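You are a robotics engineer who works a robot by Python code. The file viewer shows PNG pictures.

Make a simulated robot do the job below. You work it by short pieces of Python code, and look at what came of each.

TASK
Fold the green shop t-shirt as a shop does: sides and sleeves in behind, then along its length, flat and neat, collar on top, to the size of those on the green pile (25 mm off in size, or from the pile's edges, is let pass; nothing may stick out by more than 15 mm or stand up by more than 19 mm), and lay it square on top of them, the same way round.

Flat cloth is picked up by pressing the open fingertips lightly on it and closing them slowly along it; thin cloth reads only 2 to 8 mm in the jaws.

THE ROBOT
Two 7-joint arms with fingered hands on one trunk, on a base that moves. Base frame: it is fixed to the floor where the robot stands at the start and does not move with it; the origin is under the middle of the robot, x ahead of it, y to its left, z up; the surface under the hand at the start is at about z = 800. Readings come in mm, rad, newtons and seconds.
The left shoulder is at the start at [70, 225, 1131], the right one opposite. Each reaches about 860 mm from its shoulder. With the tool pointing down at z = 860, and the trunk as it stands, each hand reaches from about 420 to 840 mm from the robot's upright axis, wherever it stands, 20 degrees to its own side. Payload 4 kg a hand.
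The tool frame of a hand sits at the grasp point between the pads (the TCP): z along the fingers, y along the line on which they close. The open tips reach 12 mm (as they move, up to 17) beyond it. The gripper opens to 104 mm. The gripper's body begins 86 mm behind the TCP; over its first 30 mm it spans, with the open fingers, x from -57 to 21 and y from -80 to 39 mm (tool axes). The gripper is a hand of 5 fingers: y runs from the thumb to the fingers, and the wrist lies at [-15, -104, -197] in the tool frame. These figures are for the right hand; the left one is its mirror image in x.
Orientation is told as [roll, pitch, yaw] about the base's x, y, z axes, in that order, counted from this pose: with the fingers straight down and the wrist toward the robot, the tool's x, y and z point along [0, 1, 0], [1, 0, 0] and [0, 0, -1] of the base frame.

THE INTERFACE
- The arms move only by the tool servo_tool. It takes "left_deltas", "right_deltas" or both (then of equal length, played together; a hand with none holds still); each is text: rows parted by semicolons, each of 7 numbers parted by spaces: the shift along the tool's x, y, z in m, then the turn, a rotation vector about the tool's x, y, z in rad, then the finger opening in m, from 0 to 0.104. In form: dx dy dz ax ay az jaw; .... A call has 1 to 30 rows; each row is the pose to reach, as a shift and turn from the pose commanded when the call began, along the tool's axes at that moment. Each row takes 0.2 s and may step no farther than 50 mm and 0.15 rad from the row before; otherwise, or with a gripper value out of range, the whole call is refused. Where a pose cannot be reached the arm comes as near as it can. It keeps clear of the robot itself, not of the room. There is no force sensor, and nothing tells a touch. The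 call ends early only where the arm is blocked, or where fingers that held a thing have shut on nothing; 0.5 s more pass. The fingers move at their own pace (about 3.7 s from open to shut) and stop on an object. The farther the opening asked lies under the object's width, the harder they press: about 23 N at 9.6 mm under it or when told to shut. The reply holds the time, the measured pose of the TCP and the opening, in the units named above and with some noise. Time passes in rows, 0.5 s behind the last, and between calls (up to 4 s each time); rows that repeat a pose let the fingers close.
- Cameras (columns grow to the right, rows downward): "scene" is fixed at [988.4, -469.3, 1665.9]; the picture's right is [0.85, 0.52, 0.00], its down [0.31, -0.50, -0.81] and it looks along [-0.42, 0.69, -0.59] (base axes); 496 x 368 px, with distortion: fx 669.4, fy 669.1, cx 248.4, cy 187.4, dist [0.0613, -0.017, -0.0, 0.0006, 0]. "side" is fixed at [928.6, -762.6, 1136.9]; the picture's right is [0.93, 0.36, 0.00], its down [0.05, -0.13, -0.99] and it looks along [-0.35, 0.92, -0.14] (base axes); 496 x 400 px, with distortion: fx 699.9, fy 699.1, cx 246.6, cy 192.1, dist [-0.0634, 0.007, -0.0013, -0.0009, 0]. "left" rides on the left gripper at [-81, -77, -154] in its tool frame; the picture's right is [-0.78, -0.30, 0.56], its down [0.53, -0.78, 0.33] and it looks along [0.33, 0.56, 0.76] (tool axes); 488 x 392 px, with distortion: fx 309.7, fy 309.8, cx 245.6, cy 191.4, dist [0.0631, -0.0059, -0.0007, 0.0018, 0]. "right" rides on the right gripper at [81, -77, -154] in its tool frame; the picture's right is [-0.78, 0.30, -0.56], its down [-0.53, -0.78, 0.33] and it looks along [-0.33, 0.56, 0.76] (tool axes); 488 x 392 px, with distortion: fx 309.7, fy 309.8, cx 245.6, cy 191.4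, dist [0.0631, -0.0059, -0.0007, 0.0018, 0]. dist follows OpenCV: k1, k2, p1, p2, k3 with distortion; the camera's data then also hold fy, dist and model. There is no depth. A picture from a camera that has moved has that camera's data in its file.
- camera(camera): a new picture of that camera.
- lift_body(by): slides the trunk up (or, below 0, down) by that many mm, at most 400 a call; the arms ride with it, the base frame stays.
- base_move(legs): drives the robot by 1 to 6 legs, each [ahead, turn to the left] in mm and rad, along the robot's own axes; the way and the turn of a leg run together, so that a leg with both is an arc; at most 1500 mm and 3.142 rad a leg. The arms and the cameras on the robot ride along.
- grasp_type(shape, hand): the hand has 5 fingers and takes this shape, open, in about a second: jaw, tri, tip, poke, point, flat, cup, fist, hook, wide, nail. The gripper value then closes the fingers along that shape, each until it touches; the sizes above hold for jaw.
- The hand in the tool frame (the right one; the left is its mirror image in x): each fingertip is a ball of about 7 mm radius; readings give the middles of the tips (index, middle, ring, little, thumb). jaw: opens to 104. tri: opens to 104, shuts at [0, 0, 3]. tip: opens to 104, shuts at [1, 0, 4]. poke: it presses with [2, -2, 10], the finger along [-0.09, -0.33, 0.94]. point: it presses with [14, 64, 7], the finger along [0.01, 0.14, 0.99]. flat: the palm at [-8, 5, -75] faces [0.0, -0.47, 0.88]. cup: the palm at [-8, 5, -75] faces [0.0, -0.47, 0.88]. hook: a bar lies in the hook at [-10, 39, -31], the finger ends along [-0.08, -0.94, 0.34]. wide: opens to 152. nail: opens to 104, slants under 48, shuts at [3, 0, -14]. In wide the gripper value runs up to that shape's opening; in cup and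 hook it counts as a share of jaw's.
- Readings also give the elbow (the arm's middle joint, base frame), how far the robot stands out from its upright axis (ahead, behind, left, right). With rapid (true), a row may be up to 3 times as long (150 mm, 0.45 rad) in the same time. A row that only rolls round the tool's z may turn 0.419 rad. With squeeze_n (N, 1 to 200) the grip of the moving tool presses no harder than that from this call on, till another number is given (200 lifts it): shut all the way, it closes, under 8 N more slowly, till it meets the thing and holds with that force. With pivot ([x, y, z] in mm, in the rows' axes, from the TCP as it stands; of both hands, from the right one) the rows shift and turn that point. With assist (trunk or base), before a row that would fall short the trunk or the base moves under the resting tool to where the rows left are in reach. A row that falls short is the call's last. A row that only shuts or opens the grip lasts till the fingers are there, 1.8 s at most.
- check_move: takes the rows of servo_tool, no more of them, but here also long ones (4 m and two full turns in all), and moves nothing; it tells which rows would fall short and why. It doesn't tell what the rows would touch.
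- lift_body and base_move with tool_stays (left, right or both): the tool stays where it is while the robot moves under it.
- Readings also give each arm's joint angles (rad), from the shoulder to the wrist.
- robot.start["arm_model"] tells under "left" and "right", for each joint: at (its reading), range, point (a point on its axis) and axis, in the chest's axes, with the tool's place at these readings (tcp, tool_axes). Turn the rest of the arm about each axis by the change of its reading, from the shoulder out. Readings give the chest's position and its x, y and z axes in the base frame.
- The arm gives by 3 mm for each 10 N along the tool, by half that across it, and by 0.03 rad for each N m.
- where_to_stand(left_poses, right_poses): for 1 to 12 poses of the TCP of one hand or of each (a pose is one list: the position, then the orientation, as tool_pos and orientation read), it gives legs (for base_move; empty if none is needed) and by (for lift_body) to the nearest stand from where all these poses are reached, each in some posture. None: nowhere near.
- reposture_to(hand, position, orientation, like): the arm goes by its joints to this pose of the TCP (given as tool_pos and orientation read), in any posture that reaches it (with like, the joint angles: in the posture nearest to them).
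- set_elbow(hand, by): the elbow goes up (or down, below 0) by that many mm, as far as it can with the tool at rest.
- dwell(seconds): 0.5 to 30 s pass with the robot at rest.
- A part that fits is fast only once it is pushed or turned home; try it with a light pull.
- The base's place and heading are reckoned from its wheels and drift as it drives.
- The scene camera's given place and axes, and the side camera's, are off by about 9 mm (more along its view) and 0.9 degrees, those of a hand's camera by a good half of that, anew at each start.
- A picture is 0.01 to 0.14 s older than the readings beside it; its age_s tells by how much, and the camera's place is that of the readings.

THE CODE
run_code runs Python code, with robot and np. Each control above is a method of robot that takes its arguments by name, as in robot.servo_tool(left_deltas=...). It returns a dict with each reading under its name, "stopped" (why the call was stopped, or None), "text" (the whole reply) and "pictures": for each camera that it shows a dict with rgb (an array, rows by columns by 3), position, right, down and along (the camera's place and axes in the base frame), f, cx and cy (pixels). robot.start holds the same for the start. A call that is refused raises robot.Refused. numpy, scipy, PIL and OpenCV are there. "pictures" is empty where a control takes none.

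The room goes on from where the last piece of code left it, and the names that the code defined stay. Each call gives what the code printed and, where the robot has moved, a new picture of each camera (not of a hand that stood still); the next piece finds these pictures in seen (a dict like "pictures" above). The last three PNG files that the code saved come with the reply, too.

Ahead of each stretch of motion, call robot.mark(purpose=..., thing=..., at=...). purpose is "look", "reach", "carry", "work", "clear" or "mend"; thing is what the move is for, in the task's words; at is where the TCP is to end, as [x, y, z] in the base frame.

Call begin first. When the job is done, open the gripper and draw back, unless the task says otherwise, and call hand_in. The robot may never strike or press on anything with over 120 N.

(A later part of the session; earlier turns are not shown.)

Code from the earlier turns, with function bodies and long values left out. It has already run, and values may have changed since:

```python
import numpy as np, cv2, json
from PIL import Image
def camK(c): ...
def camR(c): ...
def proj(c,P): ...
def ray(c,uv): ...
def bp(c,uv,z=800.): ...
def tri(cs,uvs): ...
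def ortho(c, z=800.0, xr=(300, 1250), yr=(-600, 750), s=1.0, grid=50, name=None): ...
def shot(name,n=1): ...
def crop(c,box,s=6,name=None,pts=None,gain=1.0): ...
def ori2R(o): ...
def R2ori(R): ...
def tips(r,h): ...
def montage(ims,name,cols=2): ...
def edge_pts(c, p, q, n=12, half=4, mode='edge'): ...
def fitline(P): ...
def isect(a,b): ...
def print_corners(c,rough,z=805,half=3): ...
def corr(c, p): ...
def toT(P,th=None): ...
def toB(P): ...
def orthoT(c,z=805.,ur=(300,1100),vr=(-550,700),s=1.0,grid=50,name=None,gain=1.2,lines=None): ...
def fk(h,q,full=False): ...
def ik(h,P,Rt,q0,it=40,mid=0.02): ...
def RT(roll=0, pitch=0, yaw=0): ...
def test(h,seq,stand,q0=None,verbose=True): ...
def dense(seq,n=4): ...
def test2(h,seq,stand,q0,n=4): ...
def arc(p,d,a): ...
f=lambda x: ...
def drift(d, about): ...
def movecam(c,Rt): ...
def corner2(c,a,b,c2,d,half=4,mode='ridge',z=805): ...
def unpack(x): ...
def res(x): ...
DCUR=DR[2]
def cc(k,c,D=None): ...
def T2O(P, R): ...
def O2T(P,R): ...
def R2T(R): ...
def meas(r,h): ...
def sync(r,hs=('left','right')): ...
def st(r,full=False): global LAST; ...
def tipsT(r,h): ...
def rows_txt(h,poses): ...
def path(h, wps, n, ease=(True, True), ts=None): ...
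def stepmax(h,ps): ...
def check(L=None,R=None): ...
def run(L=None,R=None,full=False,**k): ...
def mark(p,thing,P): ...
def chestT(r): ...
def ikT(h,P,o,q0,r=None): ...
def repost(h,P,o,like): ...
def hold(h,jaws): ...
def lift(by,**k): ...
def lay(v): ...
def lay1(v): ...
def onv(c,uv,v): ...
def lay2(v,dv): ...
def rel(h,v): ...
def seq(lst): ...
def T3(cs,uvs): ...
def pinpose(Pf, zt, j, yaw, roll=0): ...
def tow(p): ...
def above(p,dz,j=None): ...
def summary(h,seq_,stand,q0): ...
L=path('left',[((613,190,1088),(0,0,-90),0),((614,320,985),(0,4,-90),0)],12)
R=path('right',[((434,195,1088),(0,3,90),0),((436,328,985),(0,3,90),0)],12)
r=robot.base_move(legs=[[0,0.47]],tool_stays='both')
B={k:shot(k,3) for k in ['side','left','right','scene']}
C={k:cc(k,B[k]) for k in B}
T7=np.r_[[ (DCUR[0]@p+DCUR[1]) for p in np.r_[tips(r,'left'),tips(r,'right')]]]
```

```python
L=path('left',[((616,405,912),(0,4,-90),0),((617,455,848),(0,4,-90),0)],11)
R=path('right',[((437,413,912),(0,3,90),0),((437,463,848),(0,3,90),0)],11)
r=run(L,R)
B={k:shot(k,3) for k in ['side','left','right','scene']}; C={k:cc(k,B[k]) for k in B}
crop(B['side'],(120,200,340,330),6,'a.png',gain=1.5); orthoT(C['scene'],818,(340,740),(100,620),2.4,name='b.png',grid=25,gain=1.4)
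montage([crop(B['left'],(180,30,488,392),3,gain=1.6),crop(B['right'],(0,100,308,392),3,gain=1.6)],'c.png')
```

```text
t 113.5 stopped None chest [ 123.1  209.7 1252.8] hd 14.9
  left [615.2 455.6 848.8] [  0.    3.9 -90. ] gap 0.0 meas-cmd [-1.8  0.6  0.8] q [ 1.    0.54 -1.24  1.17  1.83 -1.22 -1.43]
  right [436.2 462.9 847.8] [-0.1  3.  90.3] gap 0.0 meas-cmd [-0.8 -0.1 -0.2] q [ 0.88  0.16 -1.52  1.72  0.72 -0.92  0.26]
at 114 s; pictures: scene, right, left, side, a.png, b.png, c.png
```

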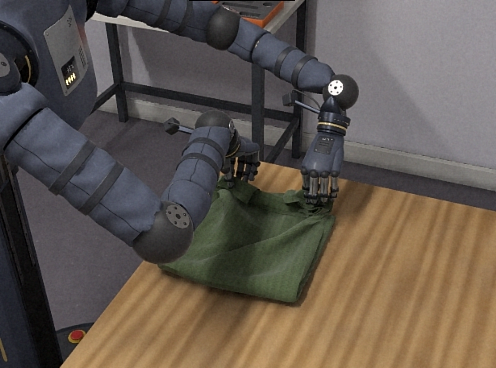

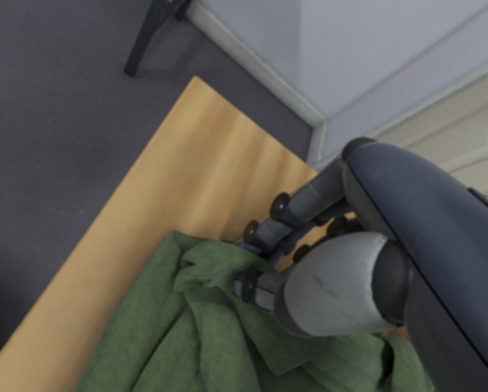

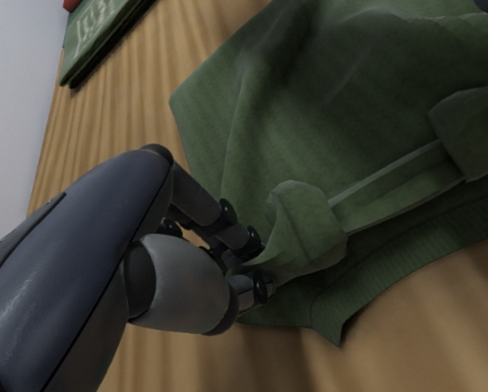

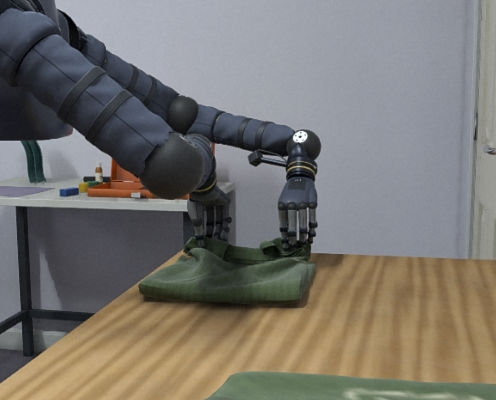

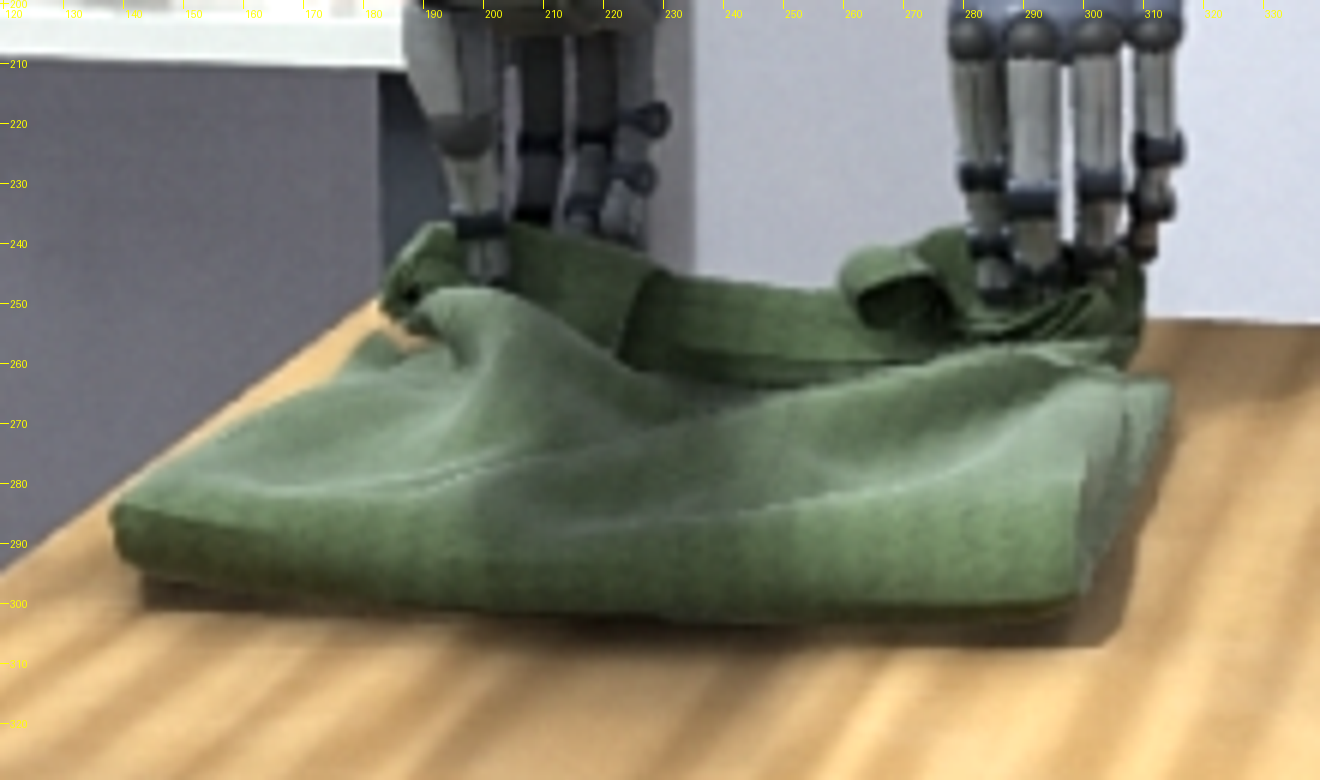

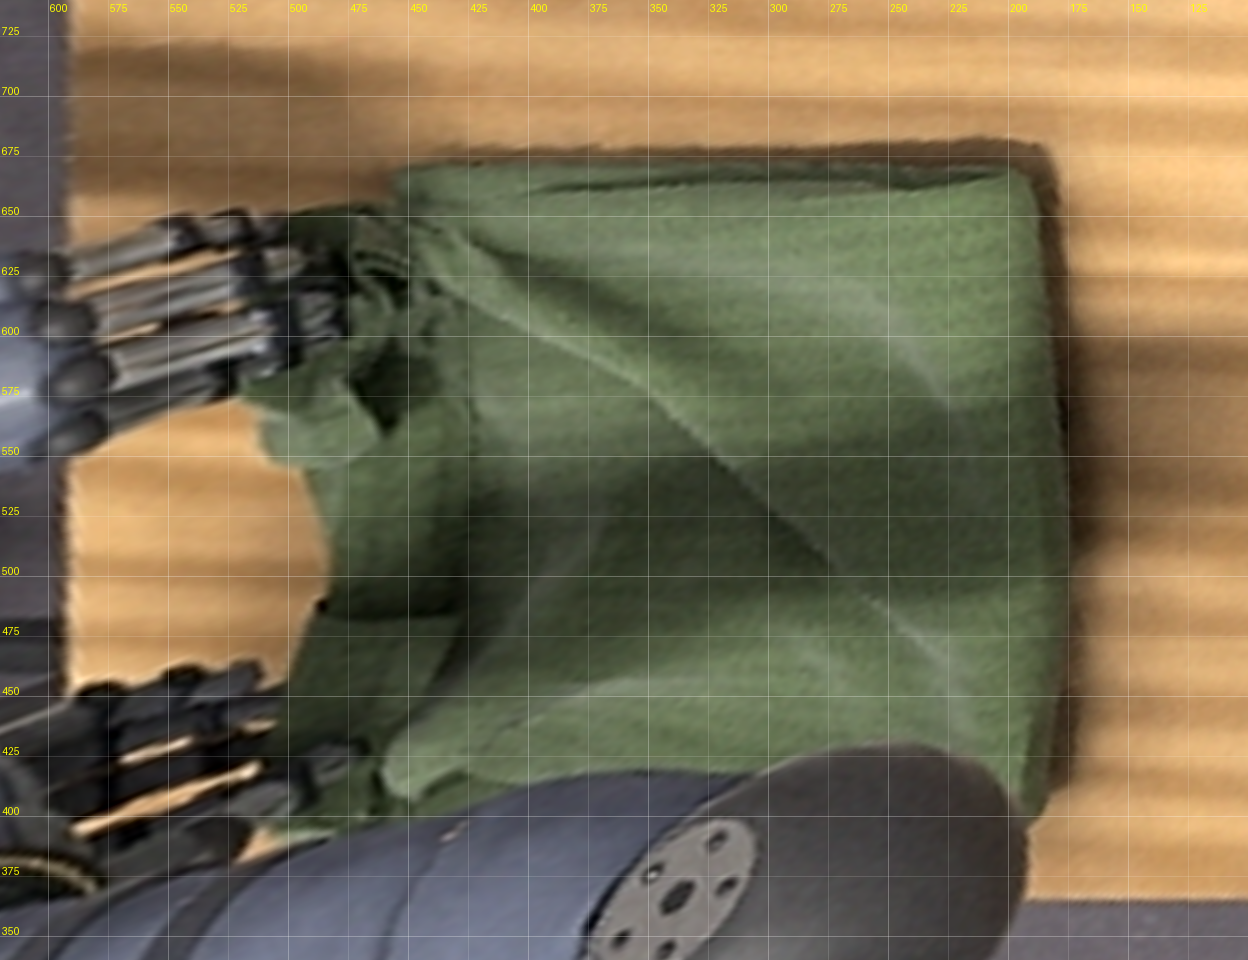

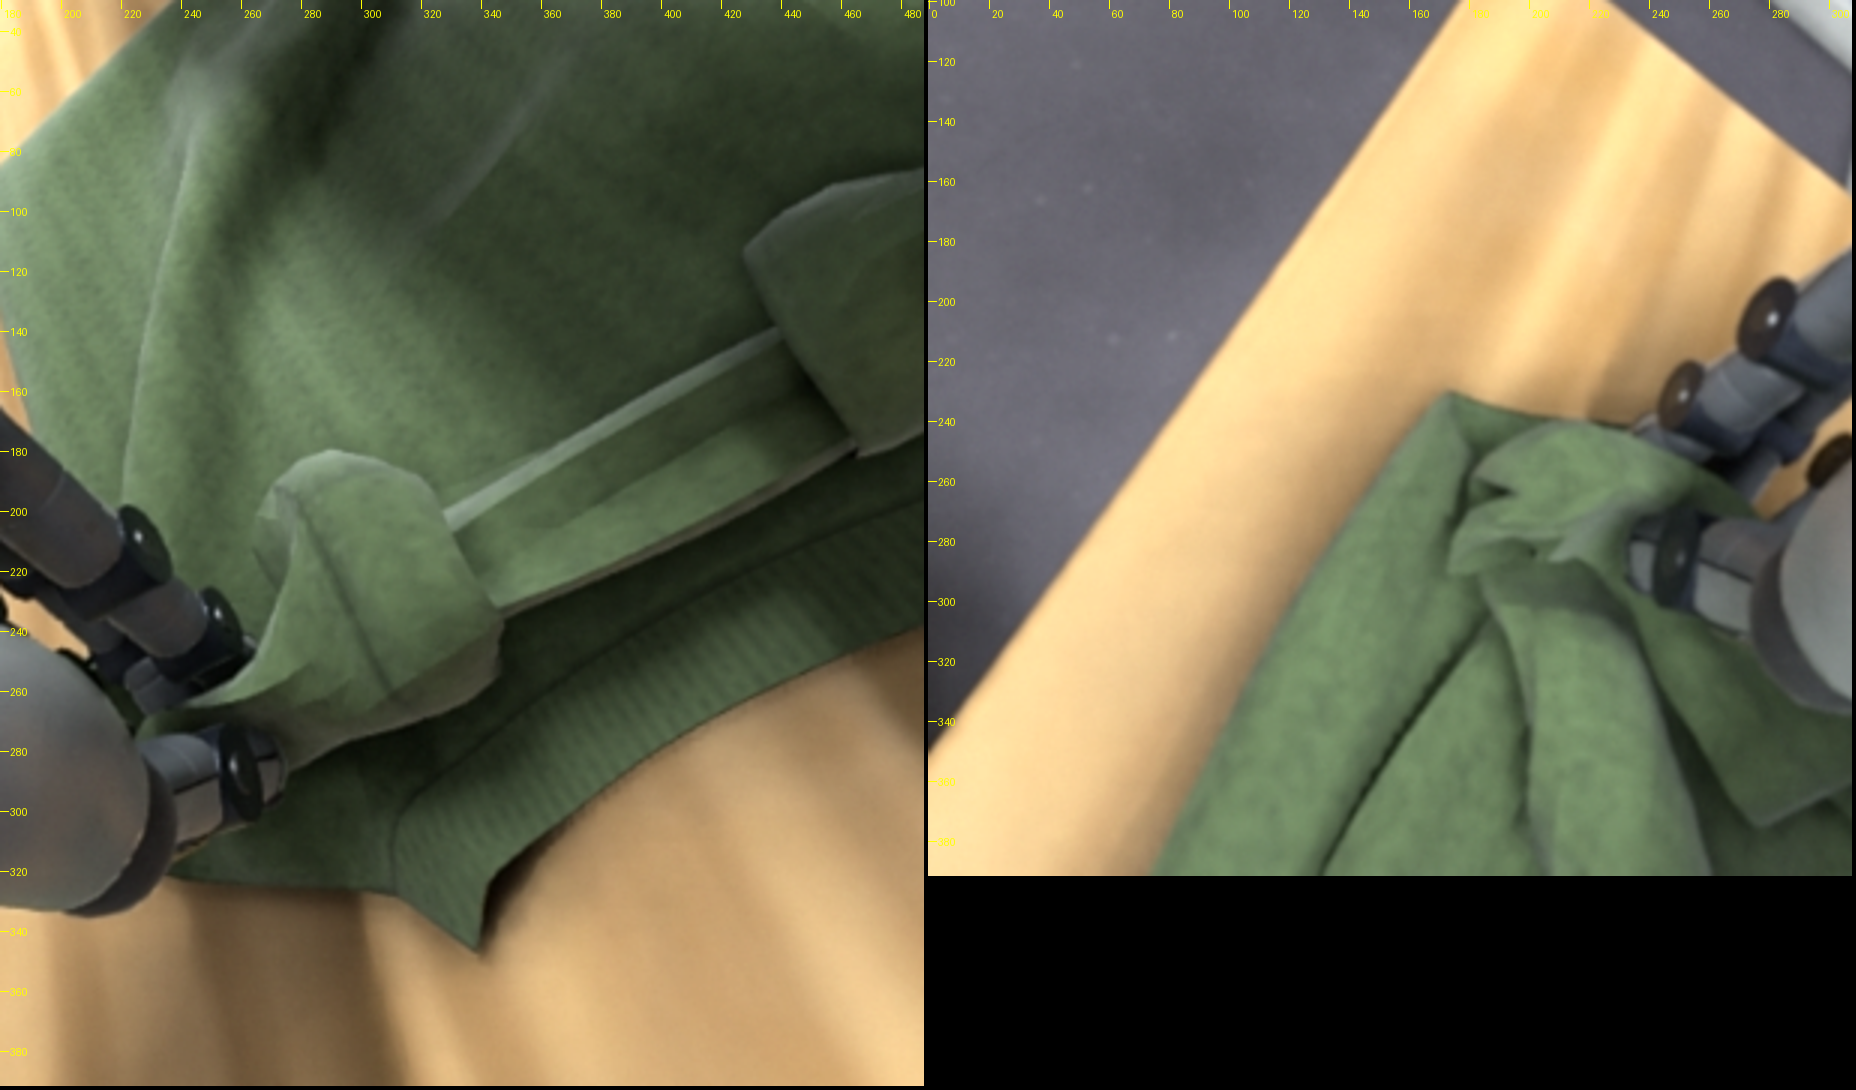

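```python
mark('clear','green shop t-shirt',(620,440,890))
L=seq([((619,456,841),(0,2,-90),0),((621,456,836),(0,0,-90),0),((621,456,836),(0,0,-90),25),((621,456,837),(0,0,-90),42)])
R=seq([((435,464,841),(0,2,90),0),((433,464,836),(0,0,90),0),((433,464,836),(0,0,90),25),((433,464,837),(0,0,90),42)])
r=run(L,R)
L=path('left',[((621,452,862),(0,-2,-90),42),((618,425,892),(0,-6,-90),42)],6)
R=path('right',[((433,460,862),(0,2,90),42),((436,435,892),(0,6,90),42)],6)
r=run(L,R)
B={k:shot(k,4) for k in ['side','left','right','scene']}; C={k:cc(k,B[k]) for k in B}
crop(B['side'],(120,200,340,330),6,'a.png',gain=1.5); crop(B['scene'],(150,140,360,320),6,'b.png',gain=1.5)
montage([crop(B['left'],(180,30,488,392),3,gain=1.6),crop(B['right'],(60,100,368,392),3,gain=1.6)],'c.png')
```

```text
t 115.9 stopped None chest [ 123.   209.8 1252.8] hd 14.9
  left [619.2 457.5 838.1] [  0.2  -0.2 -90. ] gap 42.9 meas-cmd [-1.8  1.5  1.1] q [ 1.01  0.52 -1.27  1.16  1.77 -1.21 -1.4 ]
  right [432.3 464.2 836.9] [-0.2 -0.1 90.3] gap 42.5 meas-cmd [-0.7  0.2 -0.1] q [ 0.88  0.12 -1.54  1.68  0.72 -0.96  0.27]
t 117.6 stopped None chest [ 123.1  209.7 1253.3] hd 14.9
  left [615.9 426.7 892.1] [ -0.2  -6.3 -90. ] gap 42.9 meas-cmd [-2.1  1.7  0.1] q [ 1.12  0.51 -1.31  1.35  1.66 -1.25 -1.12]
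  right [435.8 435.1 892. ] [-0.2  5.9 90.3] gap 42.5 meas-cmd [-0.2  0.1 -0. ] q [ 0.92  0.27 -1.49  1.91  0.72 -0.95  0.31]
at 118 s; pictures: scene, right, left, side, a.png, b.png, c.png
```

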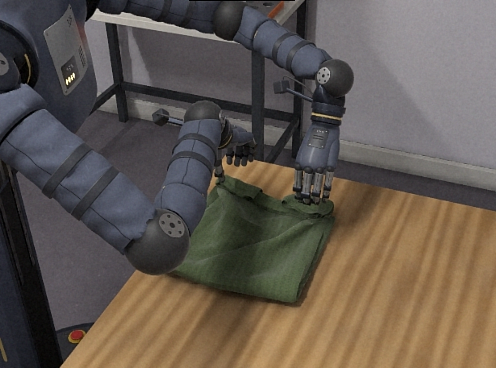

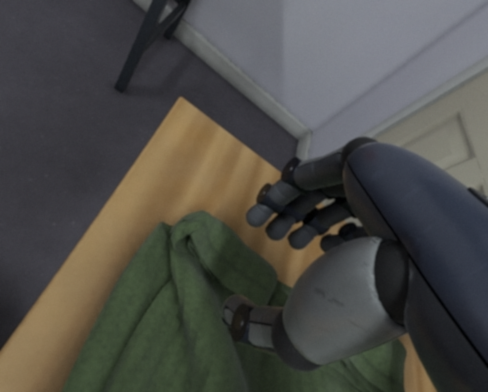

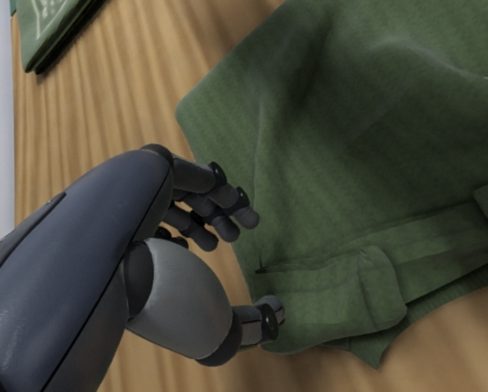

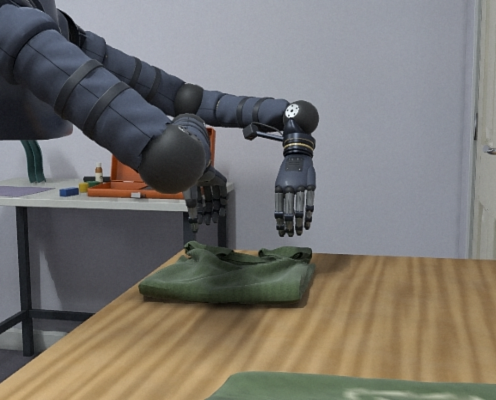

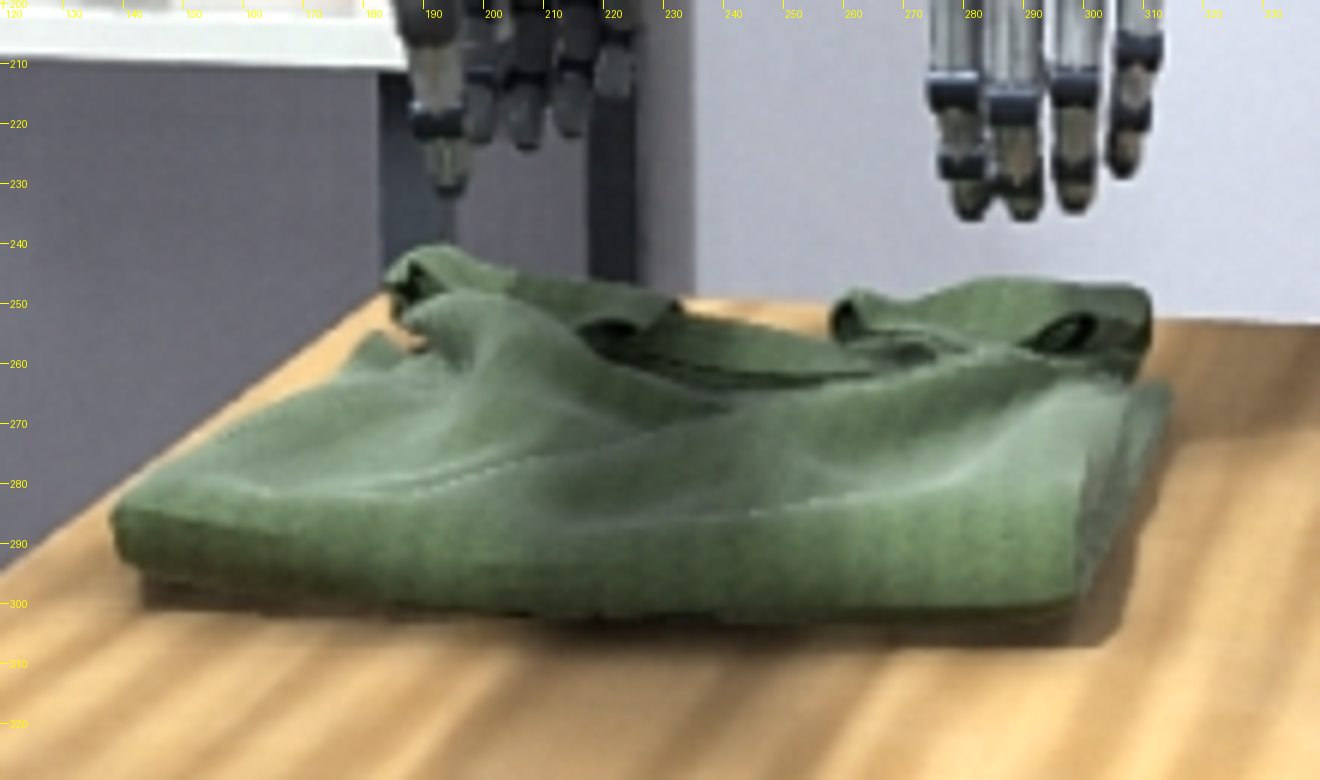

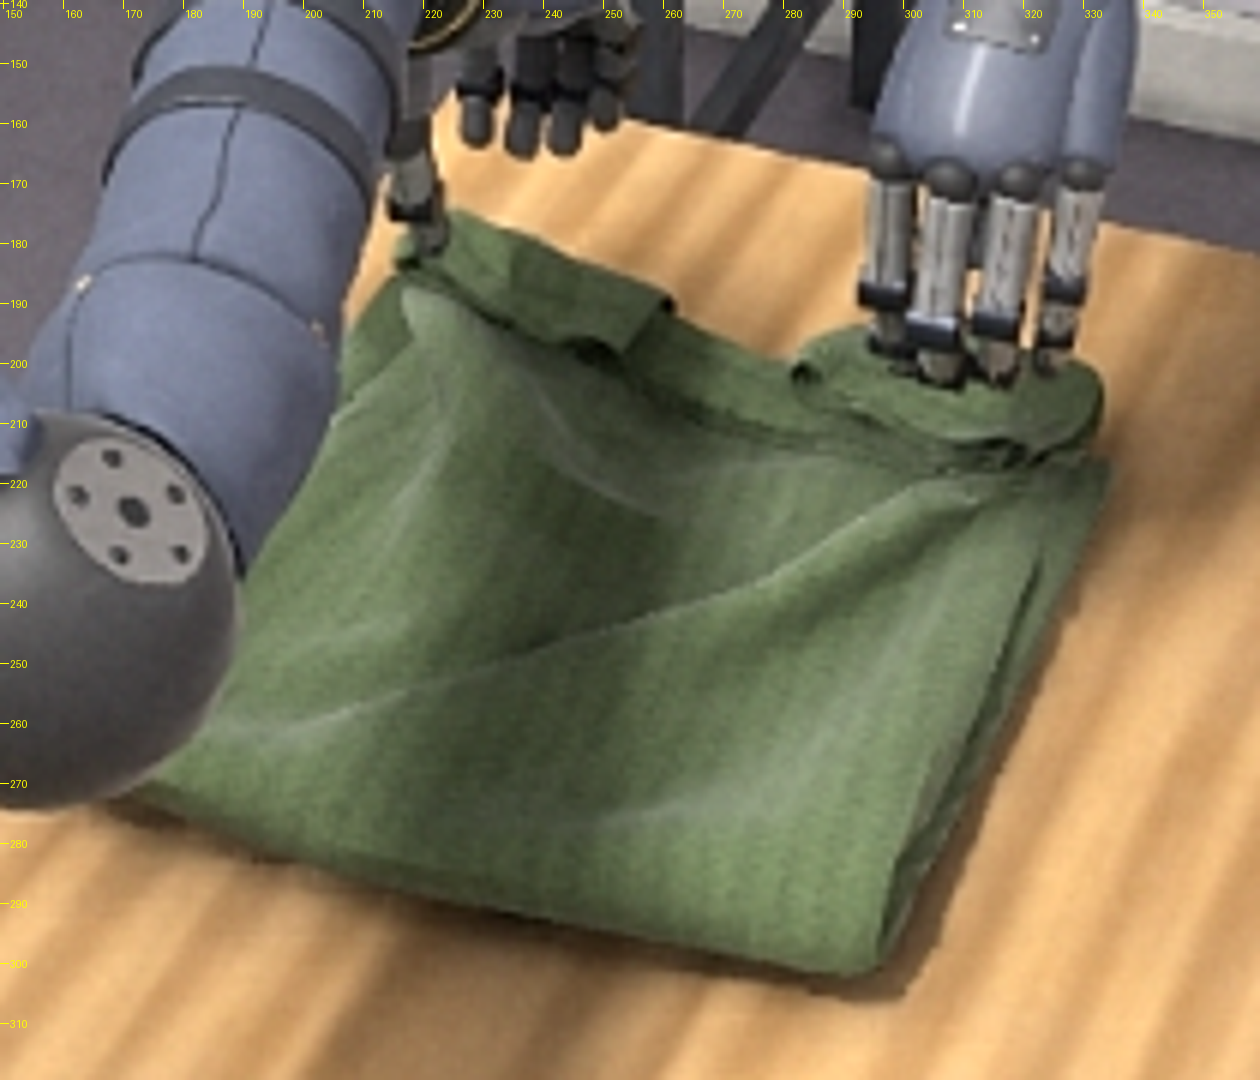

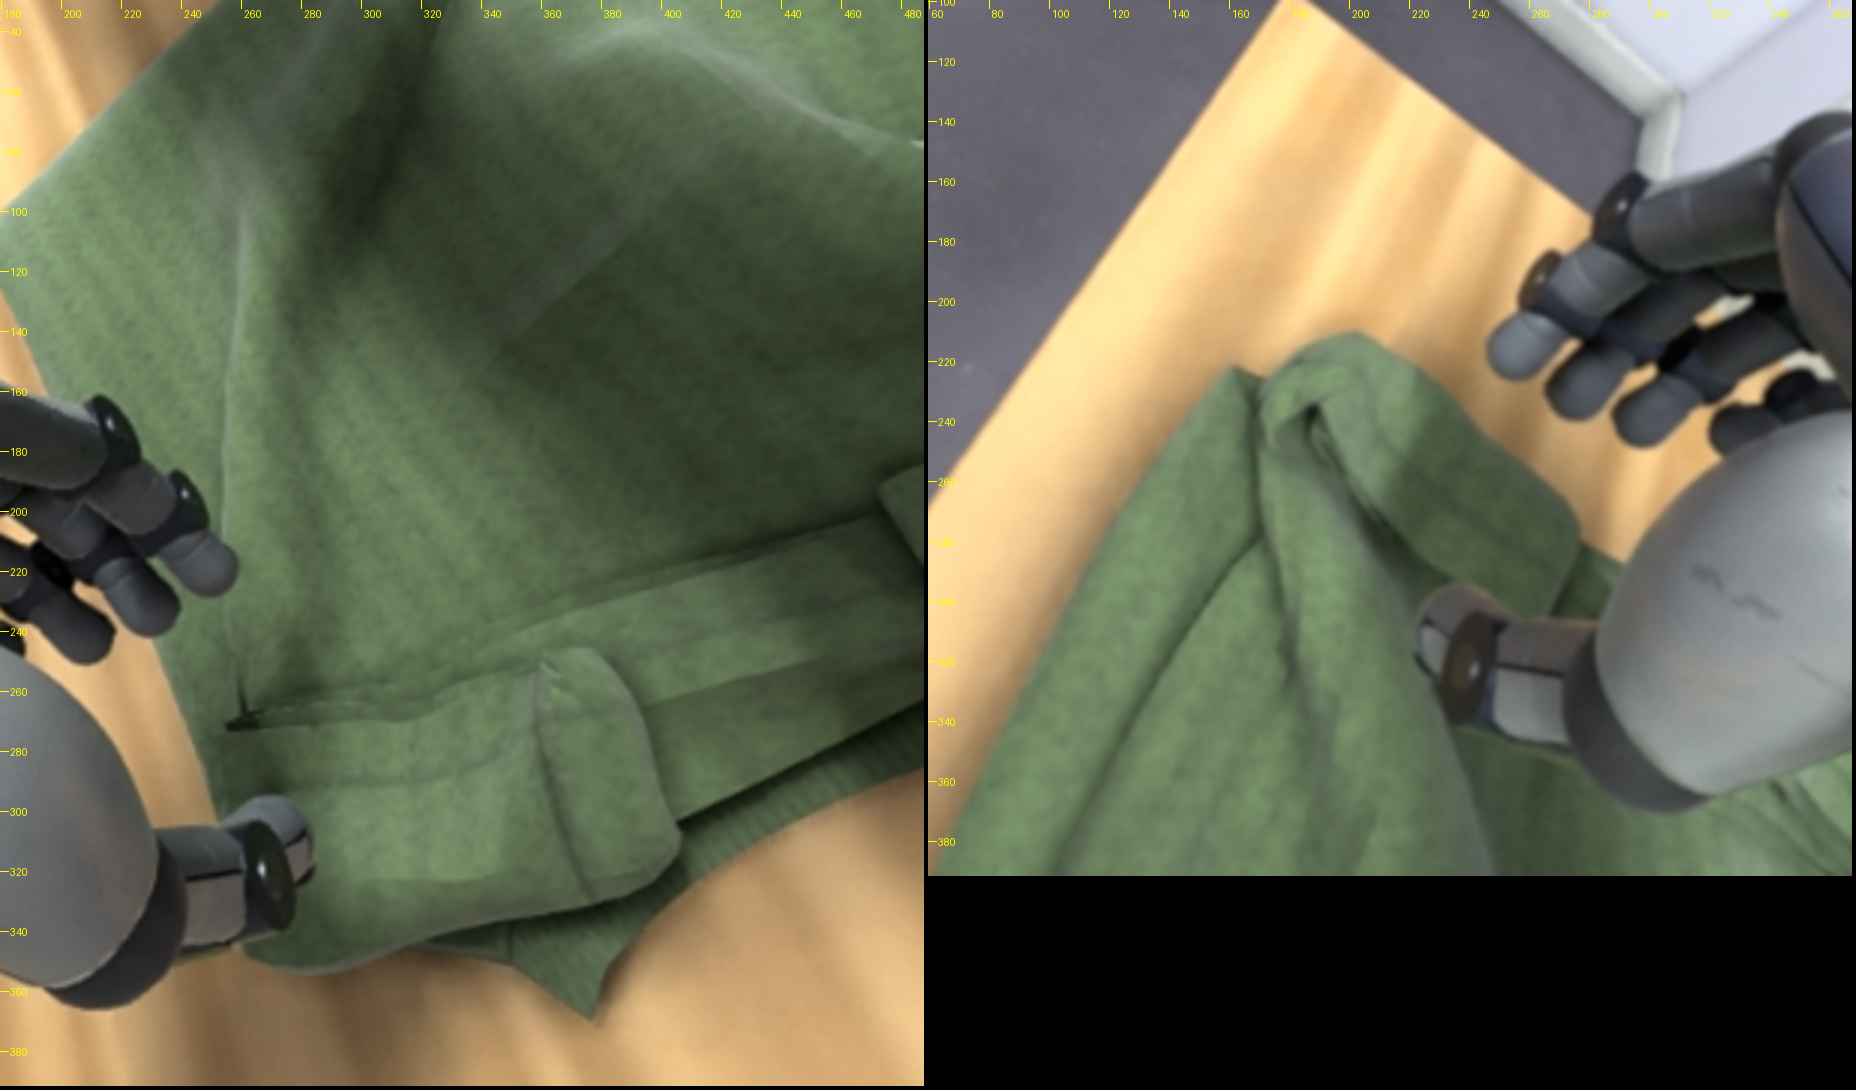

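```python
def T3(cs,uvs): P,e=tri([C[k] for k in cs],uvs); print(toT(P).round(1),[x.tolist() for x in e])
T3(['right','side'],[(187,235),(188,246)]); T3(['right','side'],[(161,222),(182,255)]); T3(['right','scene'],[(267,303),(253,199)]); T3(['left','scene'],[(258,270),(318,216)]);T3(['left','scene'],[(360,249),(283,202)])
montage([orthoT(C['left'],835,(370,700),(300,540),2.6,grid=20,gain=1.6),orthoT(C['right'],835,(370,700),(300,540),2.6,grid=20,gain=1.6)],'a.png')
```

```text
[409.3 455.5 839.6] [[-1.1, 0.0], [0.3, -0.2]]
[393.1 466.1 817.6] [[-1.1, -0.0], [0.3, -0.1]]
[495.1 442.9 827.1] [[-4.2, 2.8], [1.2, -1.5]]
[641.9 418.2 837.1] [[-0.4, 0.5], [-0.3, 0.1]]
[563.4 438.3 837.2] [[2.4, -2.7], [1.1, -0.1]]
at 118 s; pictures: a.png
```

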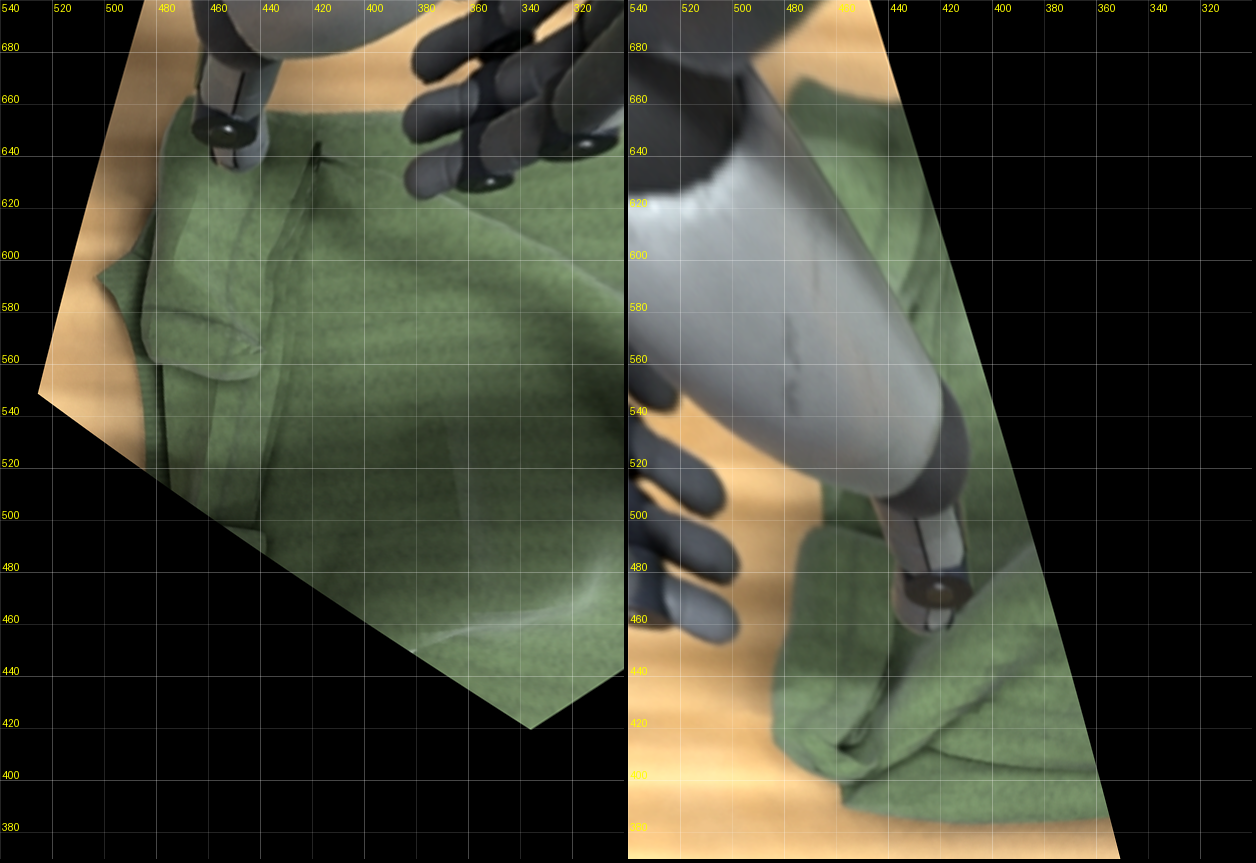

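```python
S={k:shot(k,6) for k in('scene','side','left','right')}
C={k:cc(k,S[k]) for k in S}
montage([Image.fromarray(S[k]['rgb']).resize((S[k]['rgb'].shape[1]*2,S[k]['rgb'].shape[0]*2),Image.BICUBIC) for k in S],'all.png')
montage([orthoT(C[k],815,(330,730),(120,560),2.0,gain=1.3) for k in('scene','left','right')],'ortho.png',cols=2)
print(S['left']['r'].keys())
```

```text
dict_keys(['stopped', 'taken'])
at 118 s; pictures: all.png, ortho.png
```

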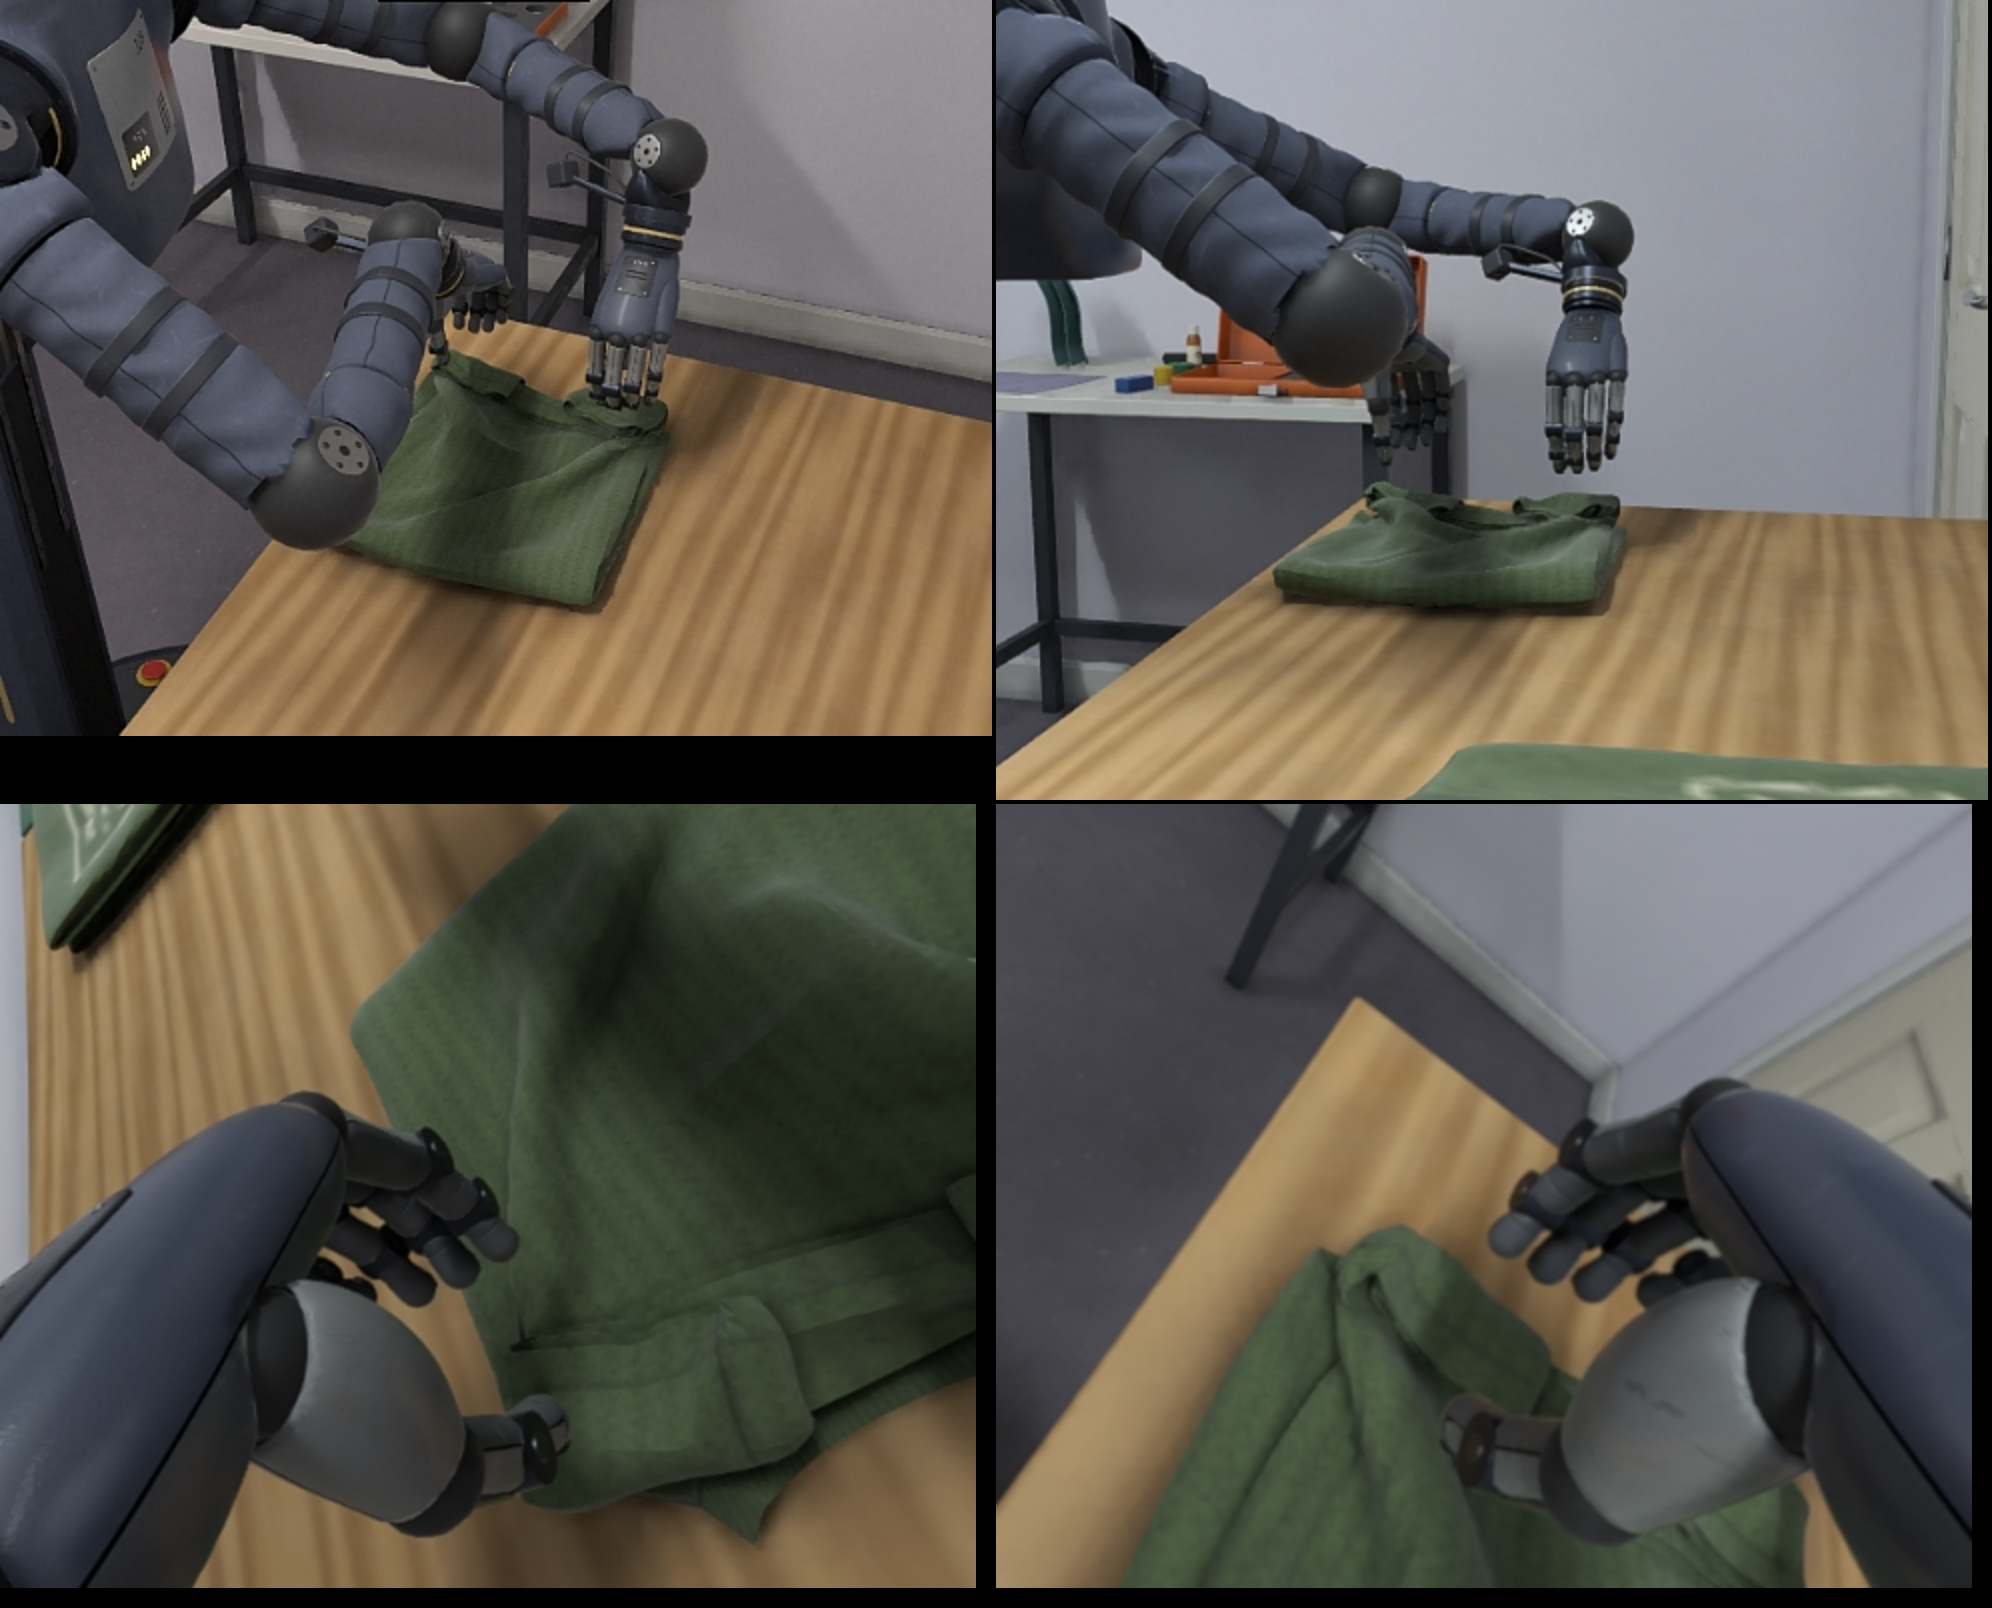

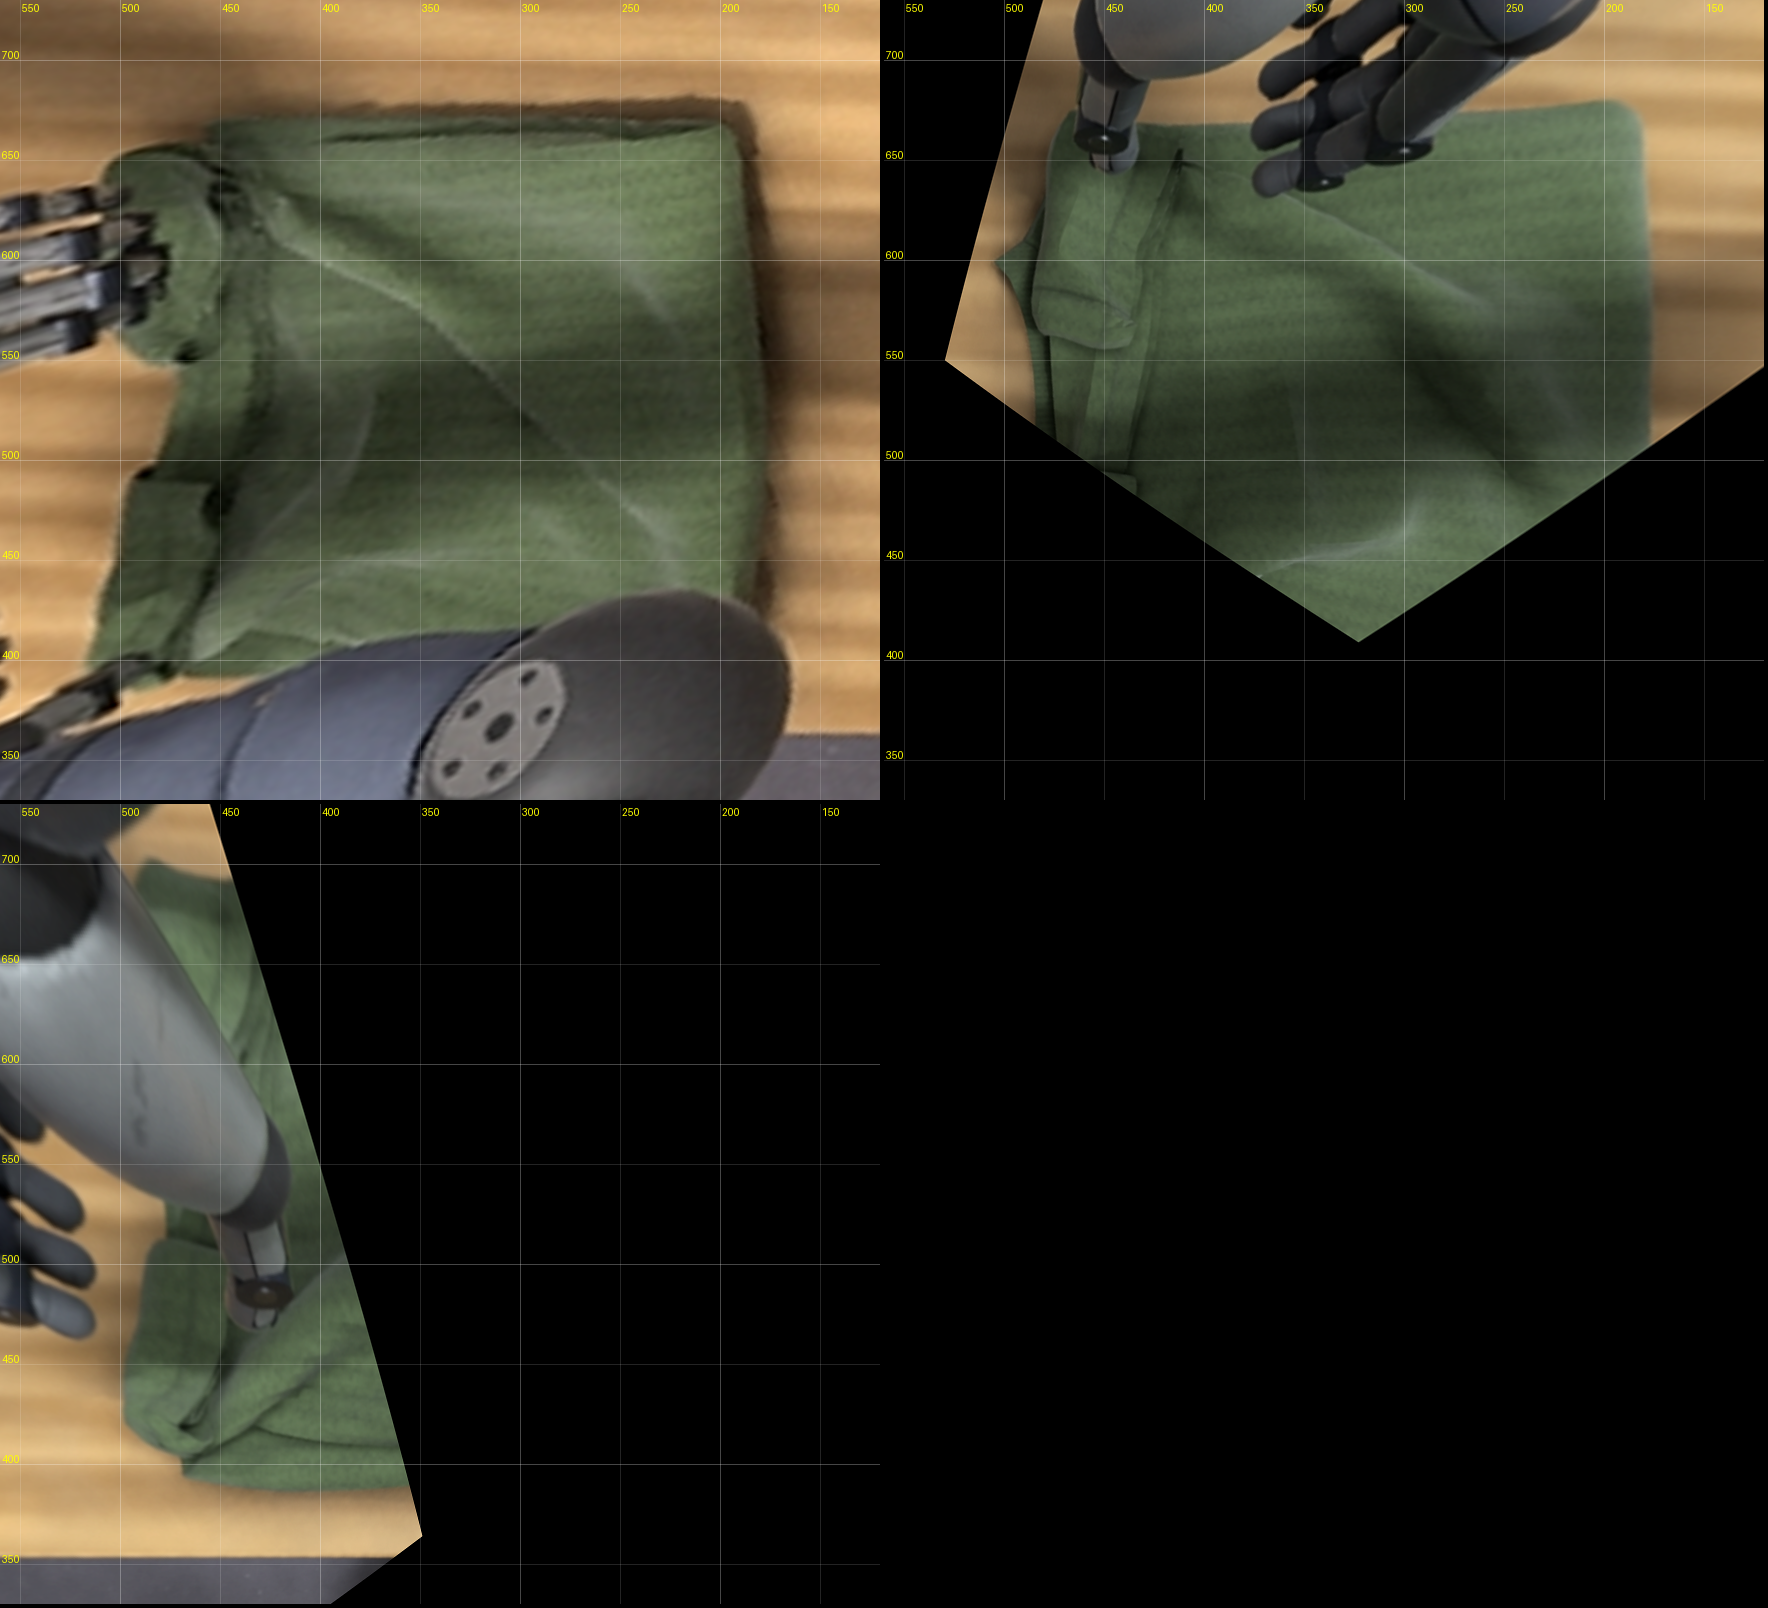

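```python
S['scene']=shot('scene',12); S['side']=shot('side',12)
C={k:cc(k,S[k]) for k in S}
a=crop(C['side'],(170,225,330,285),10,gain=2.0); b=crop(C['scene'],(195,160,355,240),10,gain=1.9)
montage([a,b],'z1.png',cols=1)
a=crop(C['right'],(120,190,320,340),5,gain=1.7); b=crop(C['left'],(230,210,488,380),4,gain=1.8)
montage([a,b],'z2.png',cols=2)
```

```text
at 118 s; pictures: z1.png
```

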